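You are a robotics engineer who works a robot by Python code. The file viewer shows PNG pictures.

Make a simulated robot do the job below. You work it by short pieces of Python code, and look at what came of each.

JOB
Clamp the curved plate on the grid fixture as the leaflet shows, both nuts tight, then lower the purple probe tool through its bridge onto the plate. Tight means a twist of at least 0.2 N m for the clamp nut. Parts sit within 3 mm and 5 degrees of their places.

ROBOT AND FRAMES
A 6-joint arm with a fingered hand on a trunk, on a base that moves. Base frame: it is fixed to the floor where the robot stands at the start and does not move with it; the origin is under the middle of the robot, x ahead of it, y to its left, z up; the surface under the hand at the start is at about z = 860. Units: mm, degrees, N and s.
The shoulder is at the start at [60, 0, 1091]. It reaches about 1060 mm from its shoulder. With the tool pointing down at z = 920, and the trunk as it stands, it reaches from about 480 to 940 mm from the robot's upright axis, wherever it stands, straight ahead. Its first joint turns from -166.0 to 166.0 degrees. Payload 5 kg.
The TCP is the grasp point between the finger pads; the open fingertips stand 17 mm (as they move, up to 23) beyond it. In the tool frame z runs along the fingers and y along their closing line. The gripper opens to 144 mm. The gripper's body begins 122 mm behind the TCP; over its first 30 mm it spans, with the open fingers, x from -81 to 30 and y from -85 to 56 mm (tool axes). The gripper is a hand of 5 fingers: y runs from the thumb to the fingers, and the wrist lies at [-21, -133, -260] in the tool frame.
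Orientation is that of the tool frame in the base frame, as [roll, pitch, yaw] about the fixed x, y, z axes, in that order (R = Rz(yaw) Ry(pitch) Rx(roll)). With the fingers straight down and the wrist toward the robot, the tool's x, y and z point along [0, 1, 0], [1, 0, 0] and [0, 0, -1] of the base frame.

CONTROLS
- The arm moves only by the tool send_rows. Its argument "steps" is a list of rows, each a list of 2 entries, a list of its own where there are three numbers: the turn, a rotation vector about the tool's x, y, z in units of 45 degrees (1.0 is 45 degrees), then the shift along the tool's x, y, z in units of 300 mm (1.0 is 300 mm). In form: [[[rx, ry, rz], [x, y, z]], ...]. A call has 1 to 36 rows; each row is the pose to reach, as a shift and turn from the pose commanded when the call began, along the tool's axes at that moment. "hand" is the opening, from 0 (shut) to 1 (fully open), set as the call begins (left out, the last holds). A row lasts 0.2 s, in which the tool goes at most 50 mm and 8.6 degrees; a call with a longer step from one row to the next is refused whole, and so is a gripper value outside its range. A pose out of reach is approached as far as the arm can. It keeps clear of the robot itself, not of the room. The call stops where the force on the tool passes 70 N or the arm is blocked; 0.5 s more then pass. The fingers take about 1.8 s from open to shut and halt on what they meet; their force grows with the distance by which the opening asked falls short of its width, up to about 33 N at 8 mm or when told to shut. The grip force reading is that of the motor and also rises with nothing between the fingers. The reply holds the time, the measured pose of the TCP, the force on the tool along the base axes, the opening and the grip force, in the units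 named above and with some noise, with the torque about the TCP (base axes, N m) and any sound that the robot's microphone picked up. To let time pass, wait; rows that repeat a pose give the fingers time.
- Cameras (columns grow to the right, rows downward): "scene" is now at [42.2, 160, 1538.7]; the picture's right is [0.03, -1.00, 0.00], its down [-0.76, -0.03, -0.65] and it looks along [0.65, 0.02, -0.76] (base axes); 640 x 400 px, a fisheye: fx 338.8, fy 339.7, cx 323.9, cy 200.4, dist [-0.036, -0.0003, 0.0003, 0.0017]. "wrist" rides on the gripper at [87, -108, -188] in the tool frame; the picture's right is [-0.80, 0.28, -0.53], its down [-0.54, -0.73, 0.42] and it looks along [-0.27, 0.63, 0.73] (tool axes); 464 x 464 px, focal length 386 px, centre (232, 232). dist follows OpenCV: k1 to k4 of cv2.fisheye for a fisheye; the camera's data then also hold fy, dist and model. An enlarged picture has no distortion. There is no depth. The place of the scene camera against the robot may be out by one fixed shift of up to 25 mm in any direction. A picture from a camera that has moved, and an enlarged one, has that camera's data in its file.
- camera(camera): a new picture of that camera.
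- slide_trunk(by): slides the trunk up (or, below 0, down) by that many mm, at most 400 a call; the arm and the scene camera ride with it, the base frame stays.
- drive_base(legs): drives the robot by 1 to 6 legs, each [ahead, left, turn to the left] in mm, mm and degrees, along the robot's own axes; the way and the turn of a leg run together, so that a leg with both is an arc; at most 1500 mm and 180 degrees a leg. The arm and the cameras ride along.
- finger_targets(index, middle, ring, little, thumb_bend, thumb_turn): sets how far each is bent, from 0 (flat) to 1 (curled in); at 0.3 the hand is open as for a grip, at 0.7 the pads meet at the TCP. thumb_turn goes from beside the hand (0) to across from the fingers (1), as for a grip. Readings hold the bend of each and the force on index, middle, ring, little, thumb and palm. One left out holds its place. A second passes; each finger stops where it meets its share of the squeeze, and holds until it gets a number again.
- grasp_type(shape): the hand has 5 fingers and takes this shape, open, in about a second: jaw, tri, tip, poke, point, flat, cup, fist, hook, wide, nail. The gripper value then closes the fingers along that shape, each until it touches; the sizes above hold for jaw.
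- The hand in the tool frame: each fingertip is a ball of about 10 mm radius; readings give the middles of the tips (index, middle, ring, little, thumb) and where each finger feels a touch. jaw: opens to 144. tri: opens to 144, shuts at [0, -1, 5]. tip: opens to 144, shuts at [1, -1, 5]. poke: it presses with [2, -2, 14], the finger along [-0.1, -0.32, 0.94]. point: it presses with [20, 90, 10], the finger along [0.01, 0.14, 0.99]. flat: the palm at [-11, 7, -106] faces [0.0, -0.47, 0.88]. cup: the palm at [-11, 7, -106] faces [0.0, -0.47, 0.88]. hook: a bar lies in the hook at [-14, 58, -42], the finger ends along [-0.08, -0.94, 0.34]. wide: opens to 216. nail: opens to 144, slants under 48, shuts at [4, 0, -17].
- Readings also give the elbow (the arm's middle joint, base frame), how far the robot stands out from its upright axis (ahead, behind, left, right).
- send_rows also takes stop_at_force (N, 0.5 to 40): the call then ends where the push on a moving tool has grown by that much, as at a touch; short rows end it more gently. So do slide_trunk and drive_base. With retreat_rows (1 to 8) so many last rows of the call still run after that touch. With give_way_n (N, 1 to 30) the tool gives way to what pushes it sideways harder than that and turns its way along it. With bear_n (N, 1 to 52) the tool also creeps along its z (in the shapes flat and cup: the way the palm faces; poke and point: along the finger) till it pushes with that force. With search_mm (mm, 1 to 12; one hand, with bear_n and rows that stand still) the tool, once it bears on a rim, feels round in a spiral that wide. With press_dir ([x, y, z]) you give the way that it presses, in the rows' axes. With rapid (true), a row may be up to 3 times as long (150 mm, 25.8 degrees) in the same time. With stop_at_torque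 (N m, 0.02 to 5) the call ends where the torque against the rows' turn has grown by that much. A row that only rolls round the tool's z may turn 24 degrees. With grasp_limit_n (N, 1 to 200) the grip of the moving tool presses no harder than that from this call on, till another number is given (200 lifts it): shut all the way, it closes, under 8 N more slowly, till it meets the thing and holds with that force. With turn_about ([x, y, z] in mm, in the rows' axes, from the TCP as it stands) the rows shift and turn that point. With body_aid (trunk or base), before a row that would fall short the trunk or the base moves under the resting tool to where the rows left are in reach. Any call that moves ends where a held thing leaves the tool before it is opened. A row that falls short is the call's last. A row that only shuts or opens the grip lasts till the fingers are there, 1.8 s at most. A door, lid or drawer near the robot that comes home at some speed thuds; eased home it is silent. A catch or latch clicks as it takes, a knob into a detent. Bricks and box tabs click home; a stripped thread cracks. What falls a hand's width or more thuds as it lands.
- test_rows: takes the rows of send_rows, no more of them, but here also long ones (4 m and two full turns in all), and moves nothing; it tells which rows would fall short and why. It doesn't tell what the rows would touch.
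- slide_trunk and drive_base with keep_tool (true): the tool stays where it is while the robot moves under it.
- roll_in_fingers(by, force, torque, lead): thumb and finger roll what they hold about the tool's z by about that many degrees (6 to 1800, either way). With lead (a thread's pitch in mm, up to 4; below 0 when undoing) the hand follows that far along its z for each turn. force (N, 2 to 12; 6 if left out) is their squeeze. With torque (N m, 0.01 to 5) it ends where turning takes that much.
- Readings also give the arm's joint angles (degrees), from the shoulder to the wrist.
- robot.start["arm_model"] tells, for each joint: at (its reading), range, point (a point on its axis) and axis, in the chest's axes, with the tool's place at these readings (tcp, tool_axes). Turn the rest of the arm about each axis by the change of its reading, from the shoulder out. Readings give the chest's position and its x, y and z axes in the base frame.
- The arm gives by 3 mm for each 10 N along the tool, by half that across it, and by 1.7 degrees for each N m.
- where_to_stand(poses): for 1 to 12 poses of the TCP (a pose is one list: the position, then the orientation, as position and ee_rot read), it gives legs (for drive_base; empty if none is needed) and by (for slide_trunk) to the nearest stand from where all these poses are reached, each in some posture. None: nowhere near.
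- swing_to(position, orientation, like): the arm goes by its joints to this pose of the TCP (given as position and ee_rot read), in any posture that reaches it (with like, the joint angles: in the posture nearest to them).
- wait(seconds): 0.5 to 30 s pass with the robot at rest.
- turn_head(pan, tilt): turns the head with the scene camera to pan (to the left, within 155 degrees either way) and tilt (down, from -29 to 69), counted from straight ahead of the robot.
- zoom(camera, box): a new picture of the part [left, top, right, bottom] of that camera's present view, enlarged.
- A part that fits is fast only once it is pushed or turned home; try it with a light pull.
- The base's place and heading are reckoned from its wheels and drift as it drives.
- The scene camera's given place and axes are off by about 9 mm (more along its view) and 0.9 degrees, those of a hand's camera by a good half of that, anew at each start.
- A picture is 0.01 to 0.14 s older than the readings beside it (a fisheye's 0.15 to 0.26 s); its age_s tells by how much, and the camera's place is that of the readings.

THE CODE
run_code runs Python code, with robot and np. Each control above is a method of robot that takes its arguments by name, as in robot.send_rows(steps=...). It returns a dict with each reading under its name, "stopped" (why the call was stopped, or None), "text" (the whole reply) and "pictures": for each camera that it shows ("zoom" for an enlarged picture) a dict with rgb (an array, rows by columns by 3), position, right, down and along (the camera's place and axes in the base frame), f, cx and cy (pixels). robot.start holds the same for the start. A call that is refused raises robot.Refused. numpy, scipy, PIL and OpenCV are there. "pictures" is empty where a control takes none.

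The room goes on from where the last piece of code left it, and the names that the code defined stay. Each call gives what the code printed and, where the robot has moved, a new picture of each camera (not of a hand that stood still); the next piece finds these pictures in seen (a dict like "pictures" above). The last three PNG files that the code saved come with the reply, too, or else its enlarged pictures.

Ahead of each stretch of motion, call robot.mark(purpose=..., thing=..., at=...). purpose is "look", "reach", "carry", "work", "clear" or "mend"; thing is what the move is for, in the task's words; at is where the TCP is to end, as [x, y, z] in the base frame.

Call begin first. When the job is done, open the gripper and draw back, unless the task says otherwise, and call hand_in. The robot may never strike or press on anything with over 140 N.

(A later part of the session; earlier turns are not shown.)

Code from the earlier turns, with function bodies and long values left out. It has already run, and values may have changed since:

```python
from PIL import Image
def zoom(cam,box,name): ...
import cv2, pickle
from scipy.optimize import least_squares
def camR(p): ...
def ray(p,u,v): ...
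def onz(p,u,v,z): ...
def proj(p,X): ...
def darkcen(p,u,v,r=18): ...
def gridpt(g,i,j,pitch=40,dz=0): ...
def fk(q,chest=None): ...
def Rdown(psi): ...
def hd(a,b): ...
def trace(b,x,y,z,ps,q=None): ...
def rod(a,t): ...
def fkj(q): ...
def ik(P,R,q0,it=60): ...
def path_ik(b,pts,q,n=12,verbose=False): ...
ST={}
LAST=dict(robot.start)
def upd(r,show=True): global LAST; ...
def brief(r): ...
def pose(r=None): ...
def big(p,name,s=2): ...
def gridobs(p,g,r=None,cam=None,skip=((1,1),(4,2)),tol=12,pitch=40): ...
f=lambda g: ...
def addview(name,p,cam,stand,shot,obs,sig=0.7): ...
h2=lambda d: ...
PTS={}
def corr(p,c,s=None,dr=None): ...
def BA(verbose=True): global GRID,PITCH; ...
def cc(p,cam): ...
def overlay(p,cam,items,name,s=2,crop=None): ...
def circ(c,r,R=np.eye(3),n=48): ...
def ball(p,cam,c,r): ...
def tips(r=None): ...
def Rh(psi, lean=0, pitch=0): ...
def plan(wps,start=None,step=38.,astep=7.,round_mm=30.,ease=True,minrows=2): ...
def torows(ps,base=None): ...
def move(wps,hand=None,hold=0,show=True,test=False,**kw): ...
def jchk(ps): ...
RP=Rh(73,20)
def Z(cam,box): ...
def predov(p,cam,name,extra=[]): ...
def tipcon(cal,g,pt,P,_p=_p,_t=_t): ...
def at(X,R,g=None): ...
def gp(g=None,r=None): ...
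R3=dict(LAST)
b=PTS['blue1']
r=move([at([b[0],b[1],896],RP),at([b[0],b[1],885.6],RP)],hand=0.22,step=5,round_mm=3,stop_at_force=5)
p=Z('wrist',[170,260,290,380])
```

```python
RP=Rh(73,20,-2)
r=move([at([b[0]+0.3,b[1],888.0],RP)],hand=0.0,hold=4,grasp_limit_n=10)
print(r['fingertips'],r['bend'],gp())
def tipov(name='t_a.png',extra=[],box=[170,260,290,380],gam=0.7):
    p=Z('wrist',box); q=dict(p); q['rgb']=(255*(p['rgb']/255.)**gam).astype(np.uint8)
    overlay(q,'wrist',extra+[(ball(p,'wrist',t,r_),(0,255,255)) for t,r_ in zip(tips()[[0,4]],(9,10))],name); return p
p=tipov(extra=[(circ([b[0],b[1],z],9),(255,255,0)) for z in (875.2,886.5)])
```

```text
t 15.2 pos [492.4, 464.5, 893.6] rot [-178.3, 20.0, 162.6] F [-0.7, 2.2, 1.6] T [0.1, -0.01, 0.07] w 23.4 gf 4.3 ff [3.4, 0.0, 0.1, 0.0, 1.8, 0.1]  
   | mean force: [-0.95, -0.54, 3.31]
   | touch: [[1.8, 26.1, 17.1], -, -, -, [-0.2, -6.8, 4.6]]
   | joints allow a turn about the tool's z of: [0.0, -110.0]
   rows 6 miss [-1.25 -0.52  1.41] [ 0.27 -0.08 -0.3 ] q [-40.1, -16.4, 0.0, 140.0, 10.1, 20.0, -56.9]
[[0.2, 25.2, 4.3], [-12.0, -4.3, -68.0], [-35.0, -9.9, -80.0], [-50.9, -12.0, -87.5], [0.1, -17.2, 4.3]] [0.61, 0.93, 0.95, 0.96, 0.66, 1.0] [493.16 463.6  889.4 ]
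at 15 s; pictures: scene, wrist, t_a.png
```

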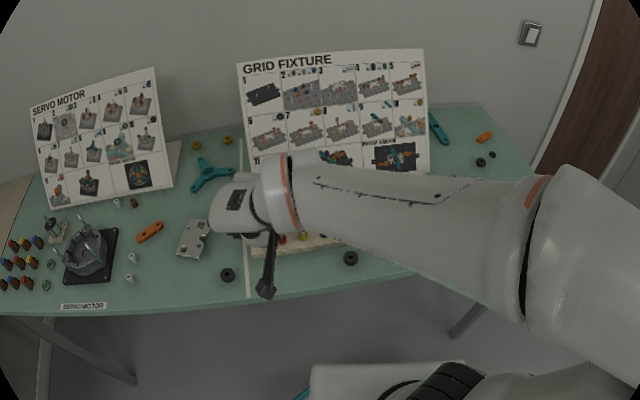

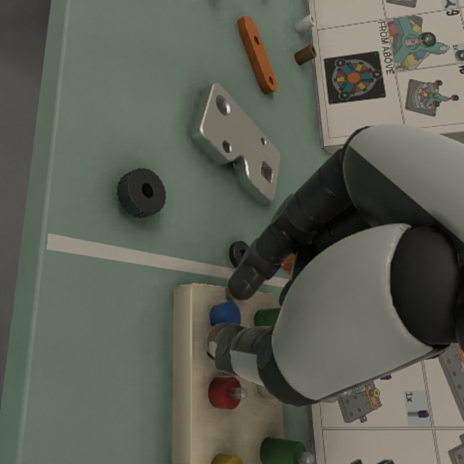

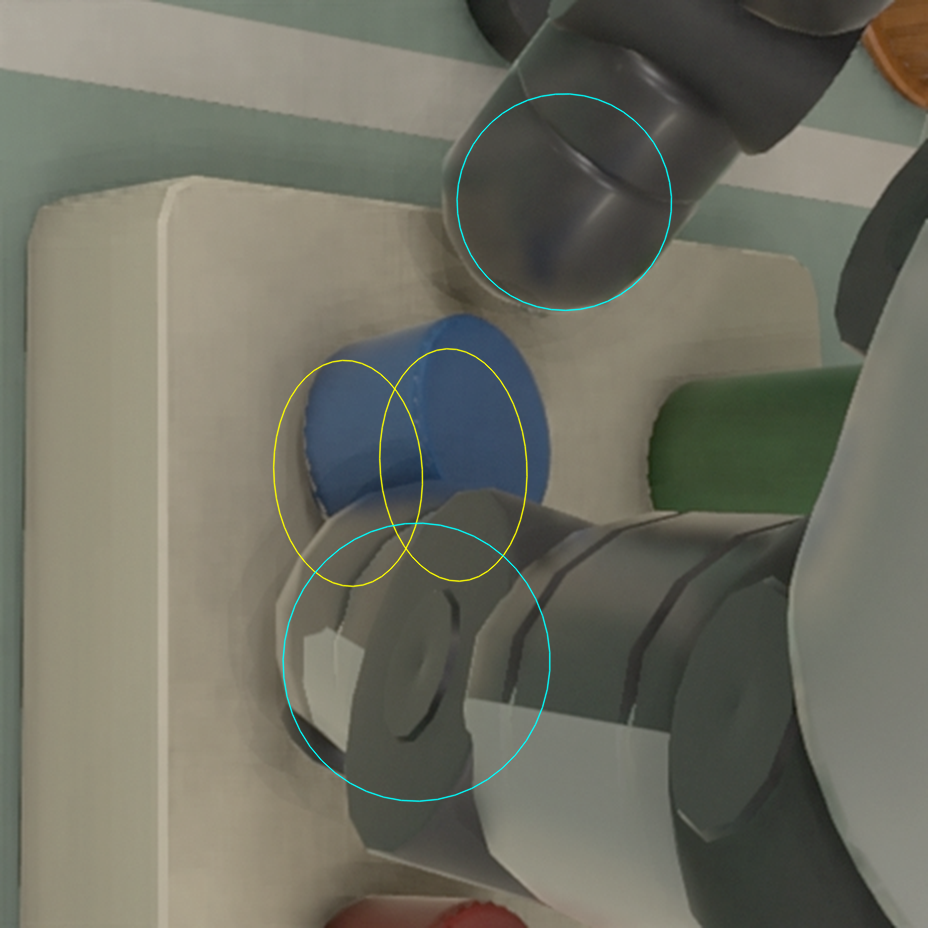

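```python
P,R=pose()
r=move([(P+[0.6,0,2.0],R)],hand=0.0,hold=4)
print(r['fingertips'],r['bend'],gp())
p=tipov(extra=[(circ([b[0],b[1],z],9),(255,255,0)) for z in (875.2,886.5)])
```

```text
t 18.0 pos [492.2, 464.8, 894.0] rot [-178.7, 20.0, 162.6] F [-0.3, -0.1, 2.8] T [0.07, -0.02, 0.01] w 22.0 gf 5.2 ff [3.3, 0.0, 0.0, 0.0, 3.4, 0.1] STOP stopped in row 2: the held thing left the tool; the commanded pose is now the measured one
   | touch: [[3.3, 26.1, 16.3], -, -, -, [0.1, -7.5, 5.2]]
   | joints allow a turn about the tool's z of: [0.0, -110.0]
   | stopped in row 2: the held thing left the tool; the commanded pose is now the measured one
   rows 6 miss [-0.8  0.3 -1.6] [ 0.36 -0.11  0.14] q [-40.1, -16.7, 0.0, 140.2, 11.1, 19.6, -57.7]
[[0.9, 23.5, 5.3], [-12.5, -4.5, -75.7], [-35.7, -7.9, -86.1], [-52.5, -10.0, -95.1], [0.0, -16.4, 4.5]] [0.62, 0.97, 0.99, 1.0, 0.66, 1.0] [492.97 463.93 889.8 ]
at 18 s; pictures: scene, wrist, t_a.png
```

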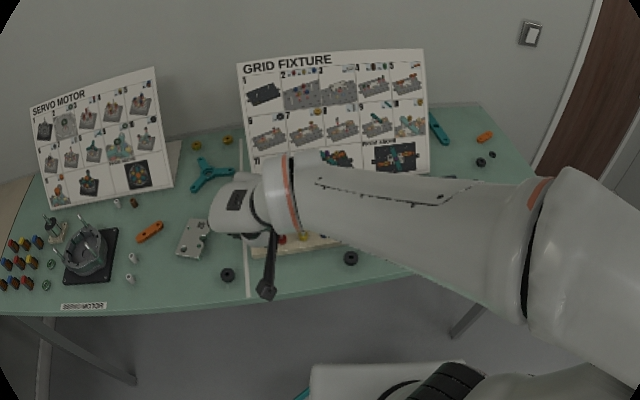

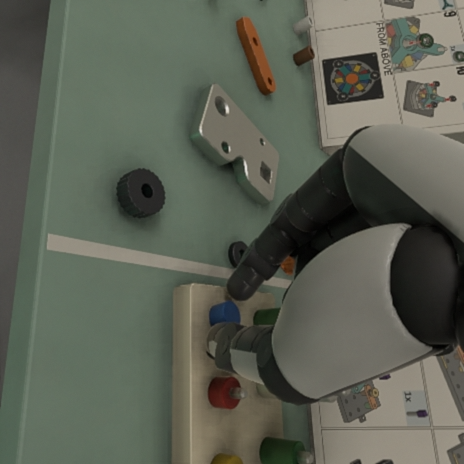

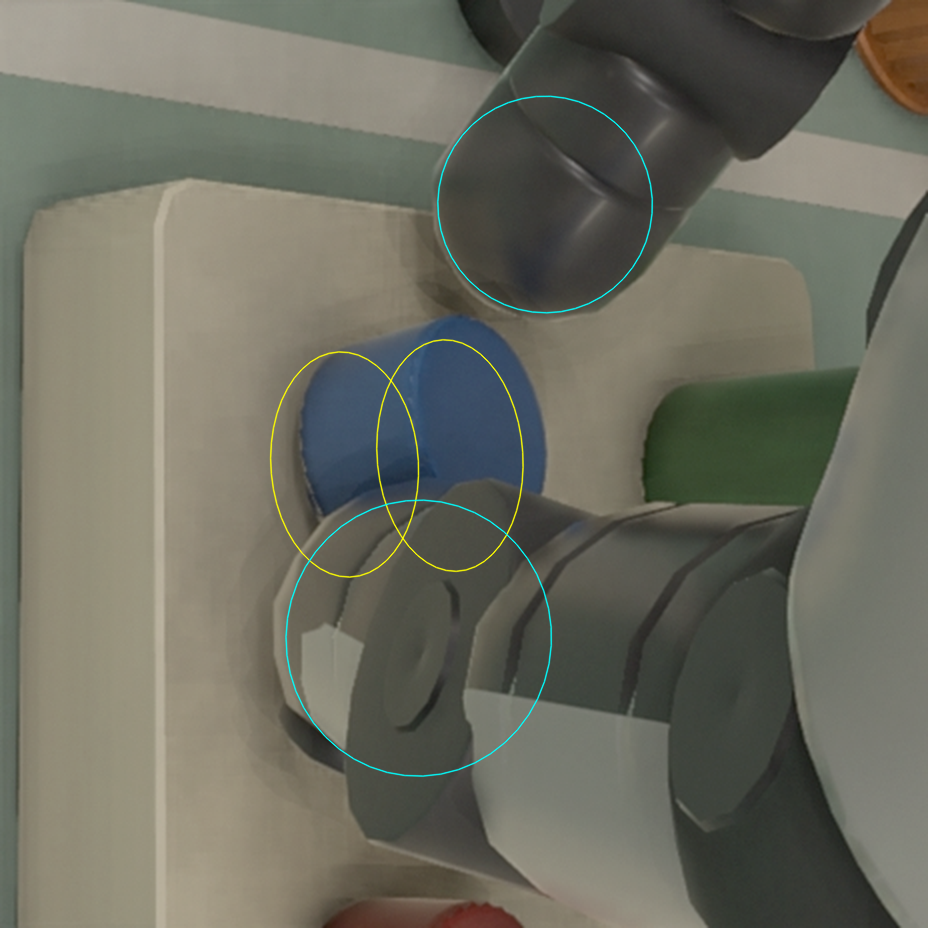

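```python
robot.mark(purpose='mend',thing='blue support pin',at=[493,465,895])
RP=Rh(73,20,0)
r=move([at([b[0]+0.3,b[1],890.6],RP)],hand=0.2,hold=1)
print(r['fingertips'],r['bend'],gp())
p=tipov(extra=[(circ([b[0],b[1],z],9),(255,255,0)) for z in (875.2,886.5)])
```

```text
t 19.3 pos [493.3, 466.1, 895.3] rot [-179.7, 20.2, 163.1] F [0.0, -0.1, 0.6] T [-0.01, 0.03, -0.02] w 25.3 gf 0.1 ff [0.0, 0.0, 0.1, 0.1, 0.1, 0.1]  
   | joints allow a turn about the tool's z of: [0.0, -110.0]
   rows 3 miss [-0.3   1.22  0.49] [-0.33 -0.11 -0.  ] q [-39.1, -16.9, 0.0, 140.7, 17.4, 19.0, -64.6]
[[0.9, 23.5, 5.3], [-12.5, -4.5, -75.7], [-35.7, -7.9, -86.1], [-52.5, -10.0, -95.1], [0.4, -19.8, 3.7]] [0.62, 0.97, 0.99, 1.0, 0.65, 1.0] [494.12 465.31 891.09]
at 19 s; pictures: scene, wrist, t_a.png
```

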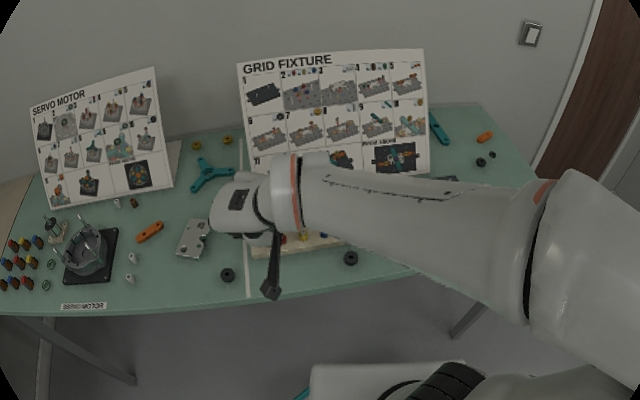

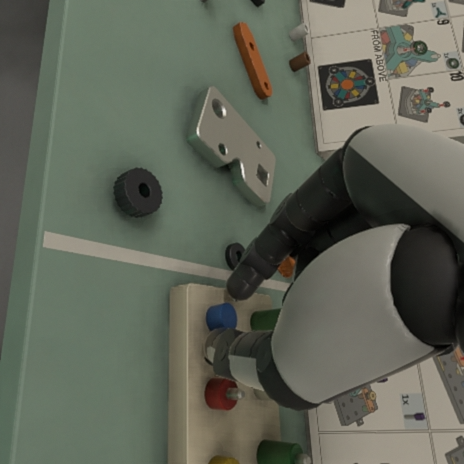

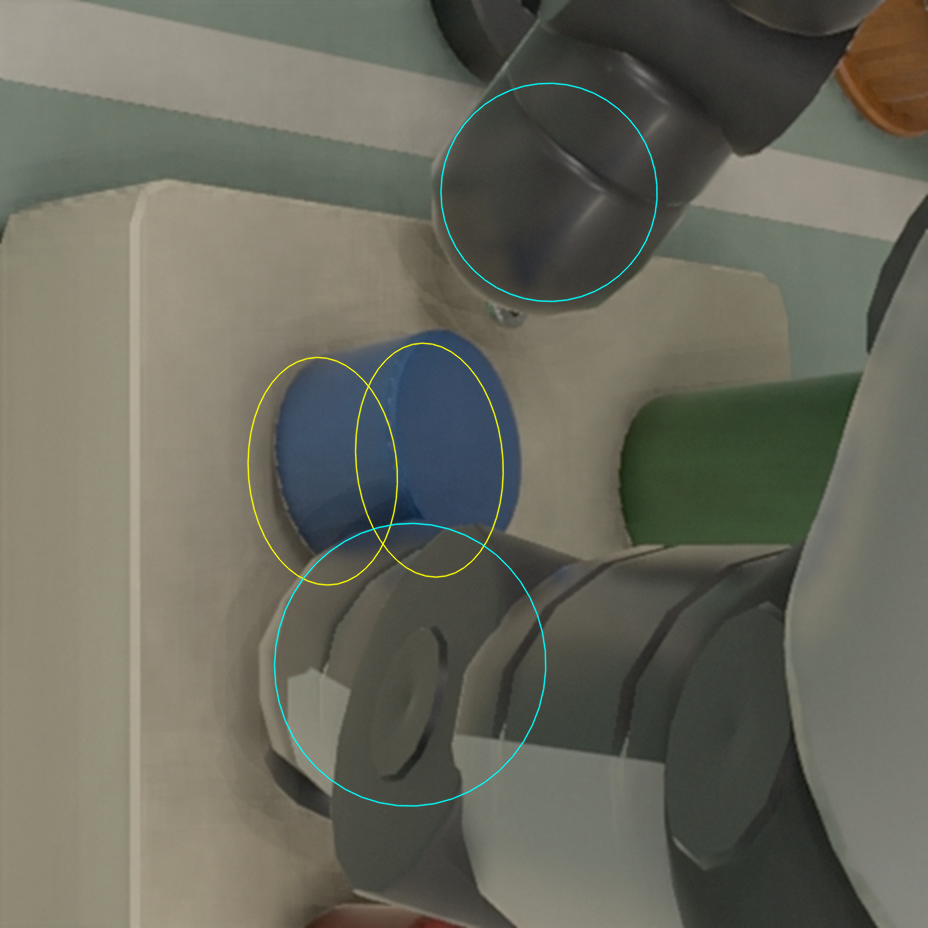

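```python
from scipy.ndimage import map_coordinates, gaussian_filter
def cyl_edges(c,ax,r,h0,h1,o,n=40,top=True,bottom=True,sides=True):
    # visible outline of a cylinder (axis ax through c, from h0 to h1) seen from o above it: points and tangents
    ax=ax/np.linalg.norm(ax); d=o-(c+ax*h0); e1=d-ax*(d@ax); D=np.linalg.norm(e1); e1/=D; e2=np.cross(ax,e1); a0=np.arccos(min(r/D,1)); X=[];T=[]
    if top:
        for t in np.linspace(0,2*np.pi,n,endpoint=False): X.append(c+ax*h1+r*(np.cos(t)*e1+np.sin(t)*e2)); T.append(-np.sin(t)*e1+np.cos(t)*e2)
    if bottom:
        for t in np.linspace(-a0,a0,n//2): X.append(c+ax*h0+r*(np.cos(t)*e1+np.sin(t)*e2)); T.append(-np.sin(t)*e1+np.cos(t)*e2)
    if sides:
        for s in (-1,1):
            for h in np.linspace(h0,h1,max(4,int((h1-h0)/1.5))+2)[1:-1]: X.append(c+ax*h+r*(np.cos(a0)*e1+s*np.sin(a0)*e2)); T.append(ax)
    return np.array(X),np.array(T)
def occl(q,X,r=None):
    # True where a fingertip (ball chain) hides the point
    P,R=pose(r); t=tips(r); o=q['position']; hid=np.zeros(len(X),bool)
    bs=[(t[4]+R@[0,0,1.5],11.5),(t[4]+R@[1,-6,-12],13),(t[4]+R@[1,-12,-25],14),(t[4]+R@[1,-17,-38],15)]
    d=X-o; L=np.linalg.norm(d,axis=1); d=d/L[:,None]
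    for c,rr in bs:
        s=d@(c-o); hid|=(np.linalg.norm(o+d*s[:,None]-c,axis=1)<rr)&(s<L+3)
    return hid
def edgefit(p,cam,model,x0,prior=None,ranges=(14,8,5,3,3),mask=None,name='t_a.png',sig=1.2,minstr=1.2,r=None,s=2,gam=0.7):
    q=cc(p,cam); img=np.sqrt(p['rgb'].astype(float)/255)*255; img=np.stack([gaussian_filter(img[...,k],sig) for k in range(3)],-1); H,W=img.shape[:2]
    x=np.array(x0,float); x00=x.copy()
    for rg in ranges:
        X,T=model(x,q['position']); uv=proj(q,X); t2=proj(q,X+0.1*T)-uv; t2/=np.linalg.norm(t2,axis=1)[:,None]; nn=np.c_[-t2[:,1],t2[:,0]]
        ss=np.arange(-rg-0.5,rg+0.6,0.5); pr=0
        for off in (-1.5,0,1.5):
            S=uv[:,None]+nn[:,None]*ss[None,:,None]+t2[:,None]*off
            pr=pr+np.stack([map_coordinates(img[...,k],[S[...,1],S[...,0]],order=1,mode='nearest') for k in range(3)],-1)/3
        g=np.linalg.norm(pr[:,2:]-pr[:,:-2],axis=-1); sc=ss[1:-1]; gw=g*np.exp(-0.5*(sc/(rg*0.9))**2); k=gw.argmax(1); st=g[np.arange(len(k)),k]
        ok=(st>minstr)&(k>0)&(k<len(sc)-1)&(uv[:,0]>3)&(uv[:,0]<W-3)&(uv[:,1]>3)&(uv[:,1]<H-3)
        if cam=='wrist': ok&=~occl(q,X,r)
        if mask is not None: ok&=mask(X,uv)
        tgt=uv+nn*sc[k][:,None]; w=np.sqrt(np.clip(st/6,0.1,1))*ok
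        def res(y):
            Xy,_T=model(y,q['position']); e=((proj(q,Xy)-tgt)*nn).sum(1)*w
            e=np.sign(e)*np.sqrt(2*np.log1p(e*e/(2*(rg/4)**2)))*(rg/4)
            return np.r_[e,(y-x00)/np.array(prior)] if prior is not None else e
        sol=least_squares(res,x); x=sol.x
    X,T=model(x,q['position']); uv=proj(q,X); e=((uv-tgt)*nn).sum(1)[ok]
    sd=np.sqrt(np.diag(np.linalg.pinv(sol.jac.T@sol.jac)))
    if name:
        im=np.array(Image.fromarray((255*(p['rgb']/255.)**gam).astype(np.uint8)).resize((W*s,H*s),Image.LANCZOS))
        for a,b_,o_ in zip(uv,tgt,ok): cv2.circle(im,tuple(np.round(((a+.5)*s-.5)*16).astype(int)),24,(255,255,0) if o_ else (255,0,0),-1,cv2.LINE_AA,4)
        Image.fromarray(im).save(name)
    print('fit',x,'+-',sd,'n',ok.sum(),'med px',np.median(np.abs(e)).round(2))
    return x
def tiltax(a,b): 
    v=np.array([np.tan(np.radians(a)),np.tan(np.radians(b)),1]); return v/np.linalg.norm(v)
def cylmodel(parts):
    # parts: (r,h0,h1,top,bottom,sides); x = centre (3), tilt toward +x, +y (deg)
    def m(x,o):
        out=[cyl_edges(x[:3],tiltax(x[3],x[4]),r_,h0,h1,o,top=t_,bottom=b_,sides=s_) for r_,h0,h1,t_,b_,s_ in parts]
        return np.concatenate([a for a,_ in out]),np.concatenate([a for _,a in out])
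    return m
BLUE=cylmodel([(8.85,0,11.5,1,1,1)])
x=edgefit(ST['w3'],'wrist',BLUE,[b[0],b[1],875.4,0,0],prior=[3,3,.3,10,10],r=R3,name='t_b.png')
x=edgefit(p,'wrist',BLUE,[b[0]+1,b[1]+1,876.2,0,5],prior=[3,3,1,10,10])
```

```text
fit [494.47 464.28 875.03  -2.97  -1.15] +- [0.26 0.11 0.25 0.53 0.4 ] n 74 med px 0.5
fit [495.5  464.73 875.84   4.79   7.14] +- [0.65 0.28 0.57 0.38 0.52] n 49 med px 0.42
at 19 s; pictures: t_b.png, t_a.png
```

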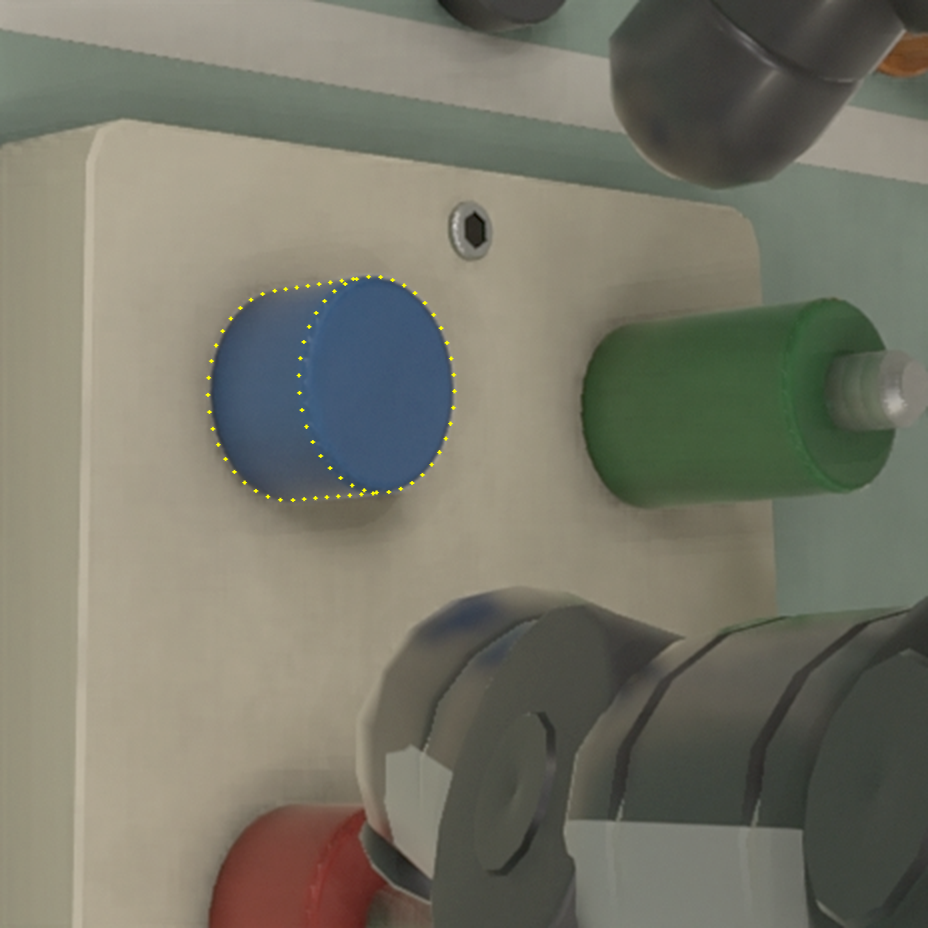

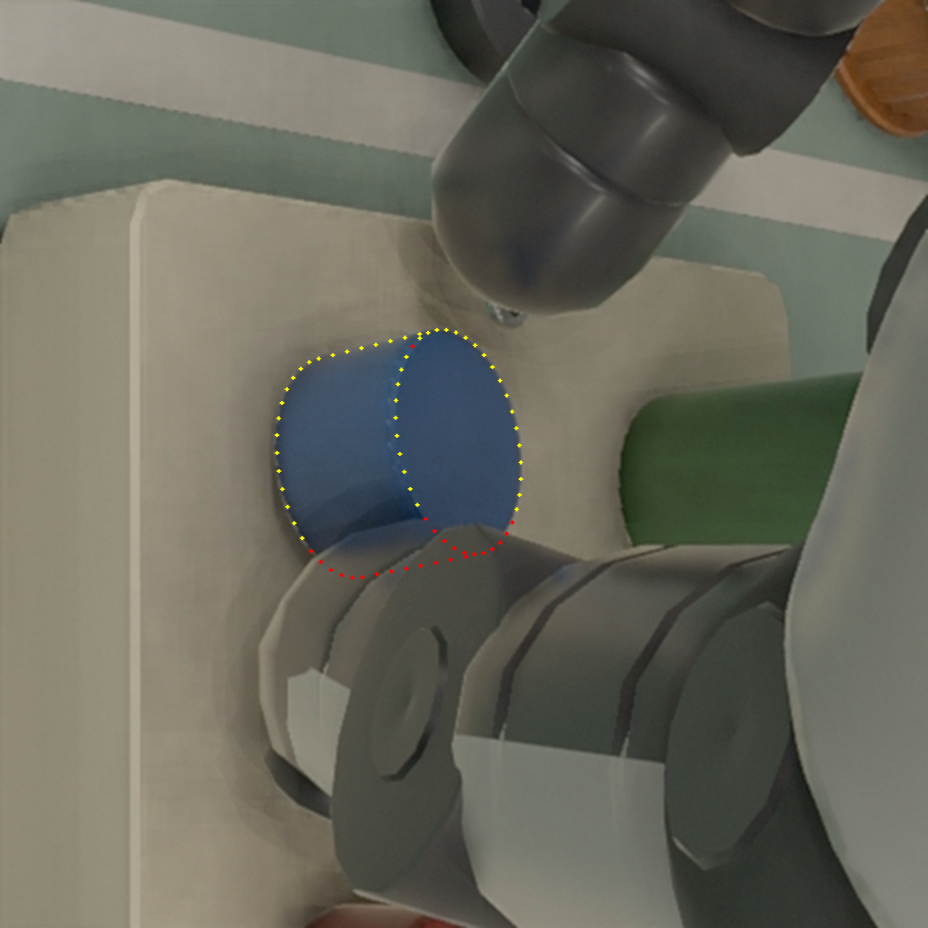

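```python
robot.mark(purpose='reach',thing='blue support pin',at=[494,464,895])
r=move([at([494.6,463.3,890.8],RP)],hand=0.0,hold=6,grasp_limit_n=7)
print(r['fingertips'],r['bend'],gp())
p=Z('wrist',[170,260,290,380])
BLUE=cylmodel([(8.9,0.3,11.3,0,1,1),(8.5,11.7,11.8,1,0,0)])
x=edgefit(ST['w3'],'wrist',BLUE,[b[0],b[1],875.4,0,0],prior=[3,3,.3,10,10],r=R3,name=None)
x=edgefit(p,'wrist',BLUE,[b[0]+.5,b[1]+.5,875.6,2,2],prior=[3,3,1,10,10])
```

```text
t 21.4 pos [492.8, 465.9, 894.0] rot [179.7, 19.9, 163.0] F [0.0, 1.0, 2.3] T [0.01, 0.01, -0.01] w 12.2 gf 6.9 ff [8.5, 0.0, 0.1, 0.1, 7.4, 0.1]  
   | mean force: [0.02, 0.39, 2.05]
   | touch: [[1.7, 8.6, 8.4], -, -, -, [1.2, -9.7, 6.9]]
   | joints allow a turn about the tool's z of: [0.0, -110.0]
   rows 8 miss [-0.99  1.83 -1.01] [0.3  0.01 0.1 ] q [-38.6, -17.2, 0.0, 141.1, 20.2, 18.8, -67.4]
[[0.2, 14.8, 5.9], [-12.7, -4.2, -77.5], [-34.5, -8.3, -89.6], [-51.5, -9.1, -98.0], [0.0, -17.9, 4.3]] [0.66, 0.98, 1.0, 1.0, 0.66, 1.0] [493.61 465.15 889.78]
fit [493.89 464.07 875.43  -0.78  -1.03] +- [0.26 0.11 0.25 0.52 0.46] n 72 med px 0.34
fit [492.99 462.83 874.91   0.24   2.35] +- [0.65 0.3  0.59 0.46 0.74] n 43 med px 0.3
at 21 s; pictures: scene, wrist, t_a.png
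```

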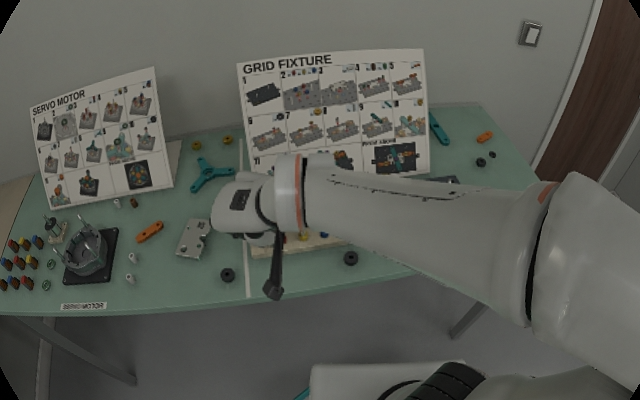

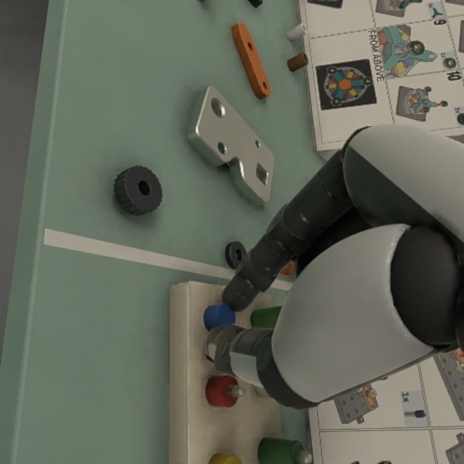

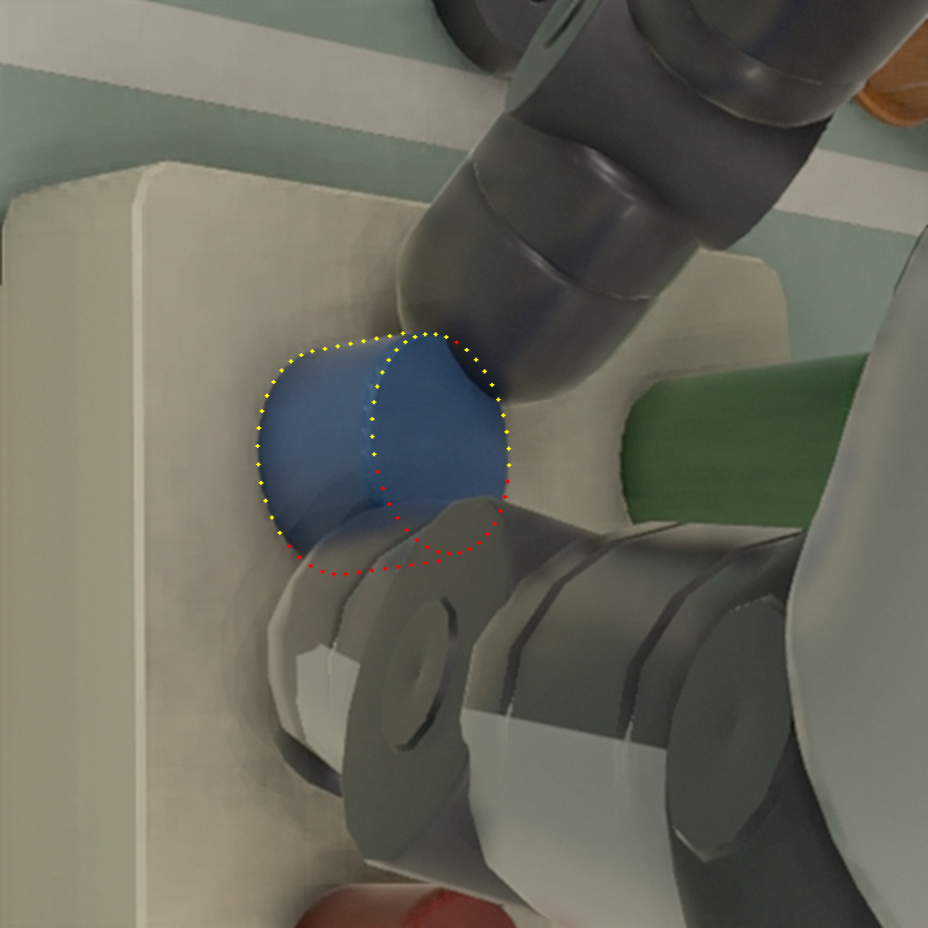

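```python
robot.mark(purpose='carry',thing='blue support pin',at=[579,105,897])
P,R=pose()
r=move([(P+[0.5,-0.5,32],R)],step=8)
print(r['fingertips'],r['bend'],gp())
p=Z('wrist',[170,260,290,380]); P,R=pose()
x=edgefit(p,'wrist',BLUE,np.r_[gp()+[-0.6,-2.3,-14.8],0,2],prior=[3,3,1,10,10])
```

```text
t 22.7 pos [493.2, 463.5, 905.9] rot [179.7, 19.9, 162.9] F [0.0, -0.6, 0.5] T [0.0, -0.01, -0.02] w 8.6 gf 6.5 ff [0.0, 0.1, 0.0, 0.0, 0.1, 0.1] STOP stopped in row 5: the held thing left the tool; the commanded pose is now the measured one
   | joints allow a turn about the tool's z of: [0.0, -110.0]
   | stopped in row 5: the held thing left the tool; the commanded pose is now the measured one
   rows 7 miss [ -0.1  -1.9 -20.1] [-0.  -0.  -0.1] q [-38.3, -18.3, 0.0, 140.2, 17.3, 21.1, -65.7]
[[3.6, 8.9, 4.1], [-12.3, -3.6, -83.3], [-35.4, -6.2, -92.3], [-53.0, -8.4, -100.2], [1.4, -10.4, 2.8]] [0.71, 1.0, 1.0, 1.0, 0.68, 1.0] [494.01 462.75 901.68]
fit [497.33 465.24 887.26 -22.3  -26.51] +- [0.92 0.41 0.93 1.24 1.15] n 28 med px 0.93
at 23 s; pictures: scene, wrist, t_a.png
```

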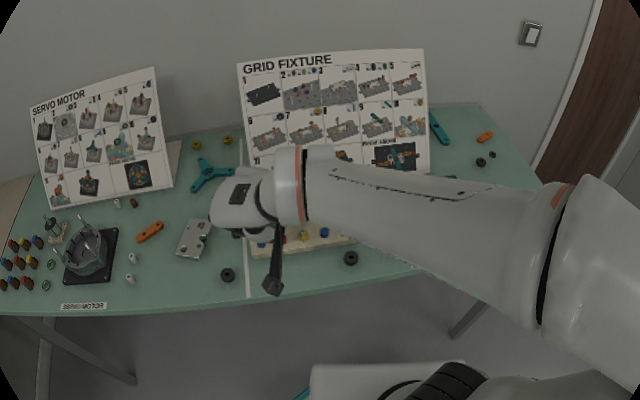

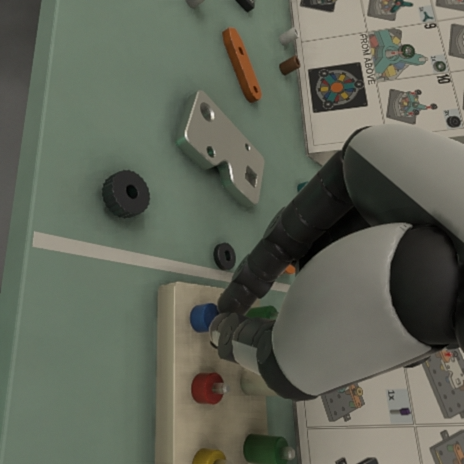

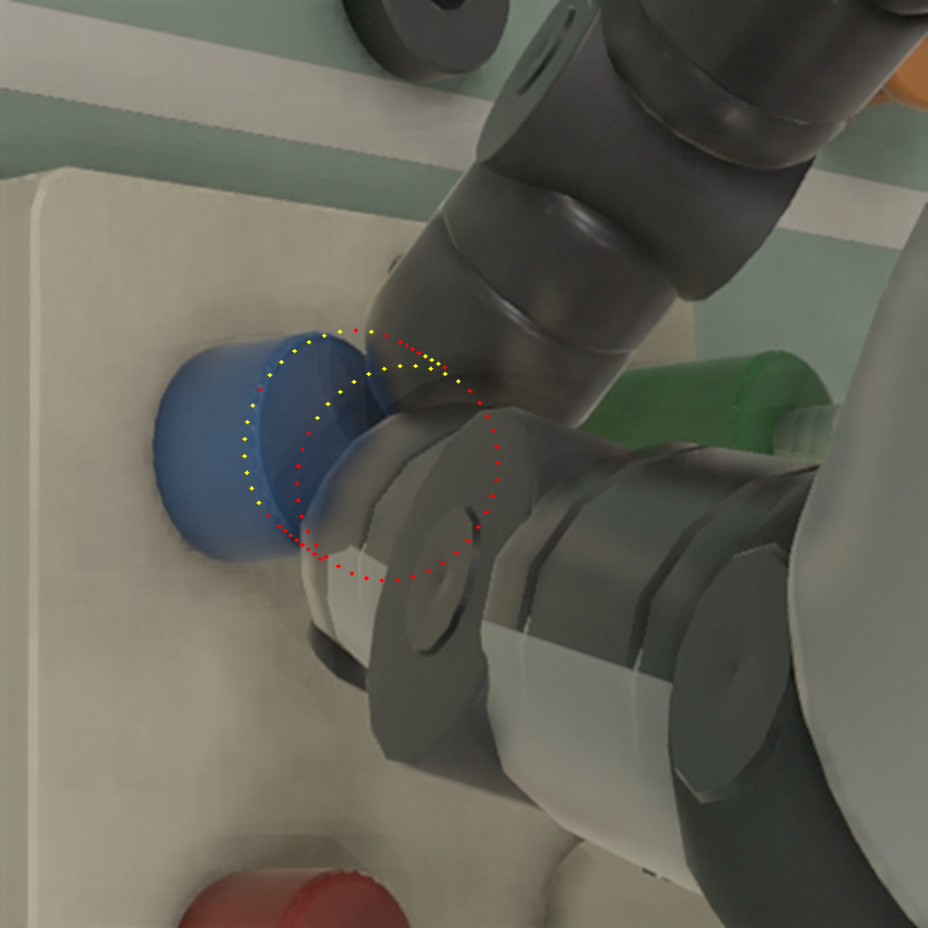

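```python
robot.mark(purpose='mend',thing='blue support pin',at=[494,464,915])
P,R=pose()
r=move([(P+[0,0,10],R)],step=8)
r=upd(robot.grasp_type(shape='nail')); print(r['fingertips'],r['bend'])
P,R=pose()
r=move([(P,R)],hand=0.22,minrows=1,hold=3)
print(r['fingertips'],r['bend'],gp())
p=tipov(box=[170,200,370,400])
```

```text
t 24.2 pos [494.1, 463.7, 916.2] rot [179.7, 19.9, 163.0] F [1.0, -0.6, 0.2] T [-0.01, -0.01, 0.02] w 0.0 gf 6.6 ff [0.1, 0.0, 0.0, 0.0, 0.1, 0.0]  
   | joints allow a turn about the tool's z of: [0.0, -110.0]
   rows 4 miss [0.9 0.2 0.3] [0.  0.  0.1] q [-38.4, -19.2, 0.0, 139.3, 14.8, 23.0, -64.1]
t 25.1 pos [494.0, 463.7, 915.9] rot [179.7, 19.9, 163.0] F [0.9, -0.4, 0.0] T [-0.01, 0.01, 0.01] w 136.4 gf 0.1 ff [0.0, 0.0, 0.0, 0.0, 0.0, 0.0]  
[[-1.0, 79.3, 4.9], [-11.4, -6.2, -71.1], [-35.4, -10.9, -82.8], [-51.0, -11.6, -92.5], [0.0, -77.8, 4.0]] [0.31, 0.95, 0.97, 0.98, 0.3, 0.98]
t 28.2 pos [494.0, 463.7, 916.0] rot [179.7, 19.9, 163.0] F [-0.5, -0.3, 0.9] T [-0.01, 0.03, -0.01] w 32.5 gf 0.1 ff [0.0, 0.1, 0.0, 0.1, 0.0, 0.0]  
   | mean force: [-0.07, -0.05, -0.01]
   | joints allow a turn about the tool's z of: [0.0, -110.0]
   rows 4 miss [ 0.  -0.   0.1] [ 0.  0. -0.] q [-38.4, -19.2, 0.0, 139.3, 14.8, 23.0, -64.1]
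[[3.1, 26.0, -15.6], [-12.8, -5.1, -66.8], [-35.6, -9.4, -77.9], [-51.0, -11.8, -87.6], [2.1, -27.1, -18.0]] [0.71, 0.93, 0.95, 0.96, 0.48, 1.0] [494.81 462.95 911.78]
at 28 s; pictures: scene, wrist, t_a.png
```

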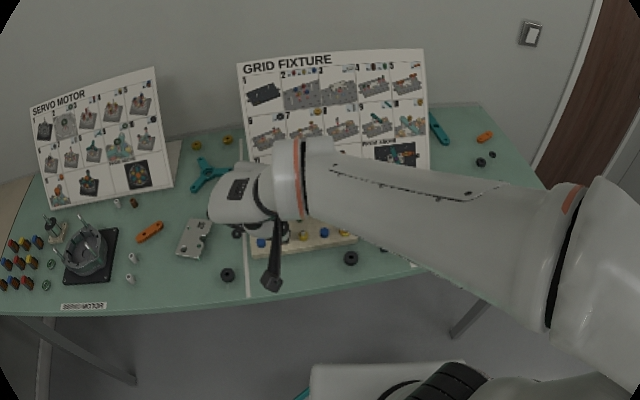

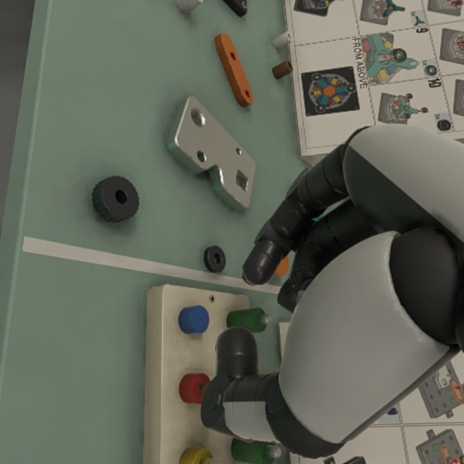

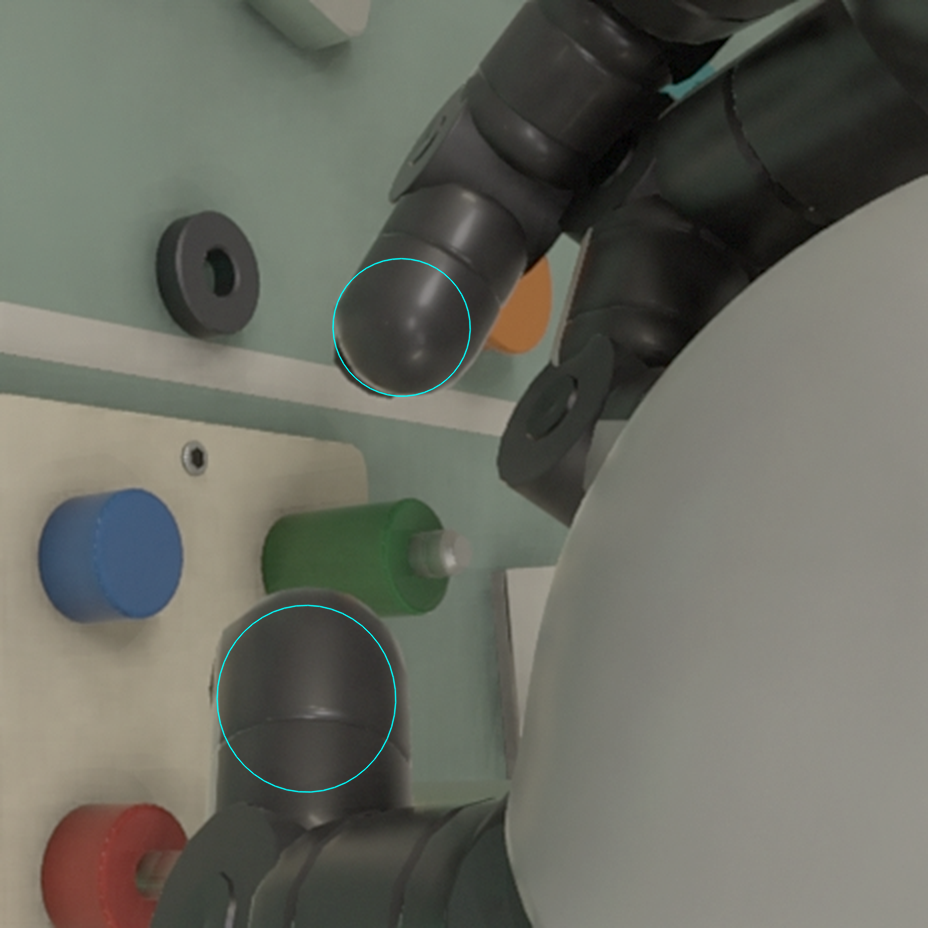

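```python
def ontoolx(p,u,v,xx,r=None):
    P,R=pose(r); q=cc(p,'wrist'); o=R.T@(q['position']-P); d=R.T@ray(q,u,v); return o+d*(xx-o[0])/d[0]
ST['wn']=p; RN=dict(LAST)
for n,(u,v,xx) in dict(midDIP=(550,405,-3),midlow=(498,462,-3),midlow2=(505,482,-3),idxDIP=(428,142,14),idxDIPlow=(390,190,14),thIP=(208,915,14),thlow=(155,915,14),thnail=(210,690,5),idxnail=(340,365,5)).items(): print(n,ontoolx(p,u/2,v/2,xx))
p2=Z('wrist',[150,280,334,464]); p2['rgb']=(255*(p2['rgb']/255.)**0.6).astype(np.uint8); big(p2,'t_a.png')
p3=Z('scene',[195,170,302,277]); p3['rgb']=(255*(p3['rgb']/255.)**0.6).astype(np.uint8)
overlay(p3,'scene',[(ball(p3,'scene',t,r_),(0,255,255)) for t,r_ in zip(tips()[[0,4]],(9,10))],'t_b.png')
```

```text
midDIP [ -3.     5.4  -45.11]
midlow [ -3.     0.48 -37.27]
midlow2 [ -3.    -3.09 -39.73]
idxDIP [ 14.    43.23 -29.26]
idxDIPlow [ 14.    38.38 -22.73]
thIP [ 14.   -58.79 -34.94]
thlow [ 14.   -57.53 -23.92]
thnail [  5.   -23.57   0.74]
idxnail [ 5.   22.64 -5.59]
at 28 s; pictures: t_a.png, t_b.png
```

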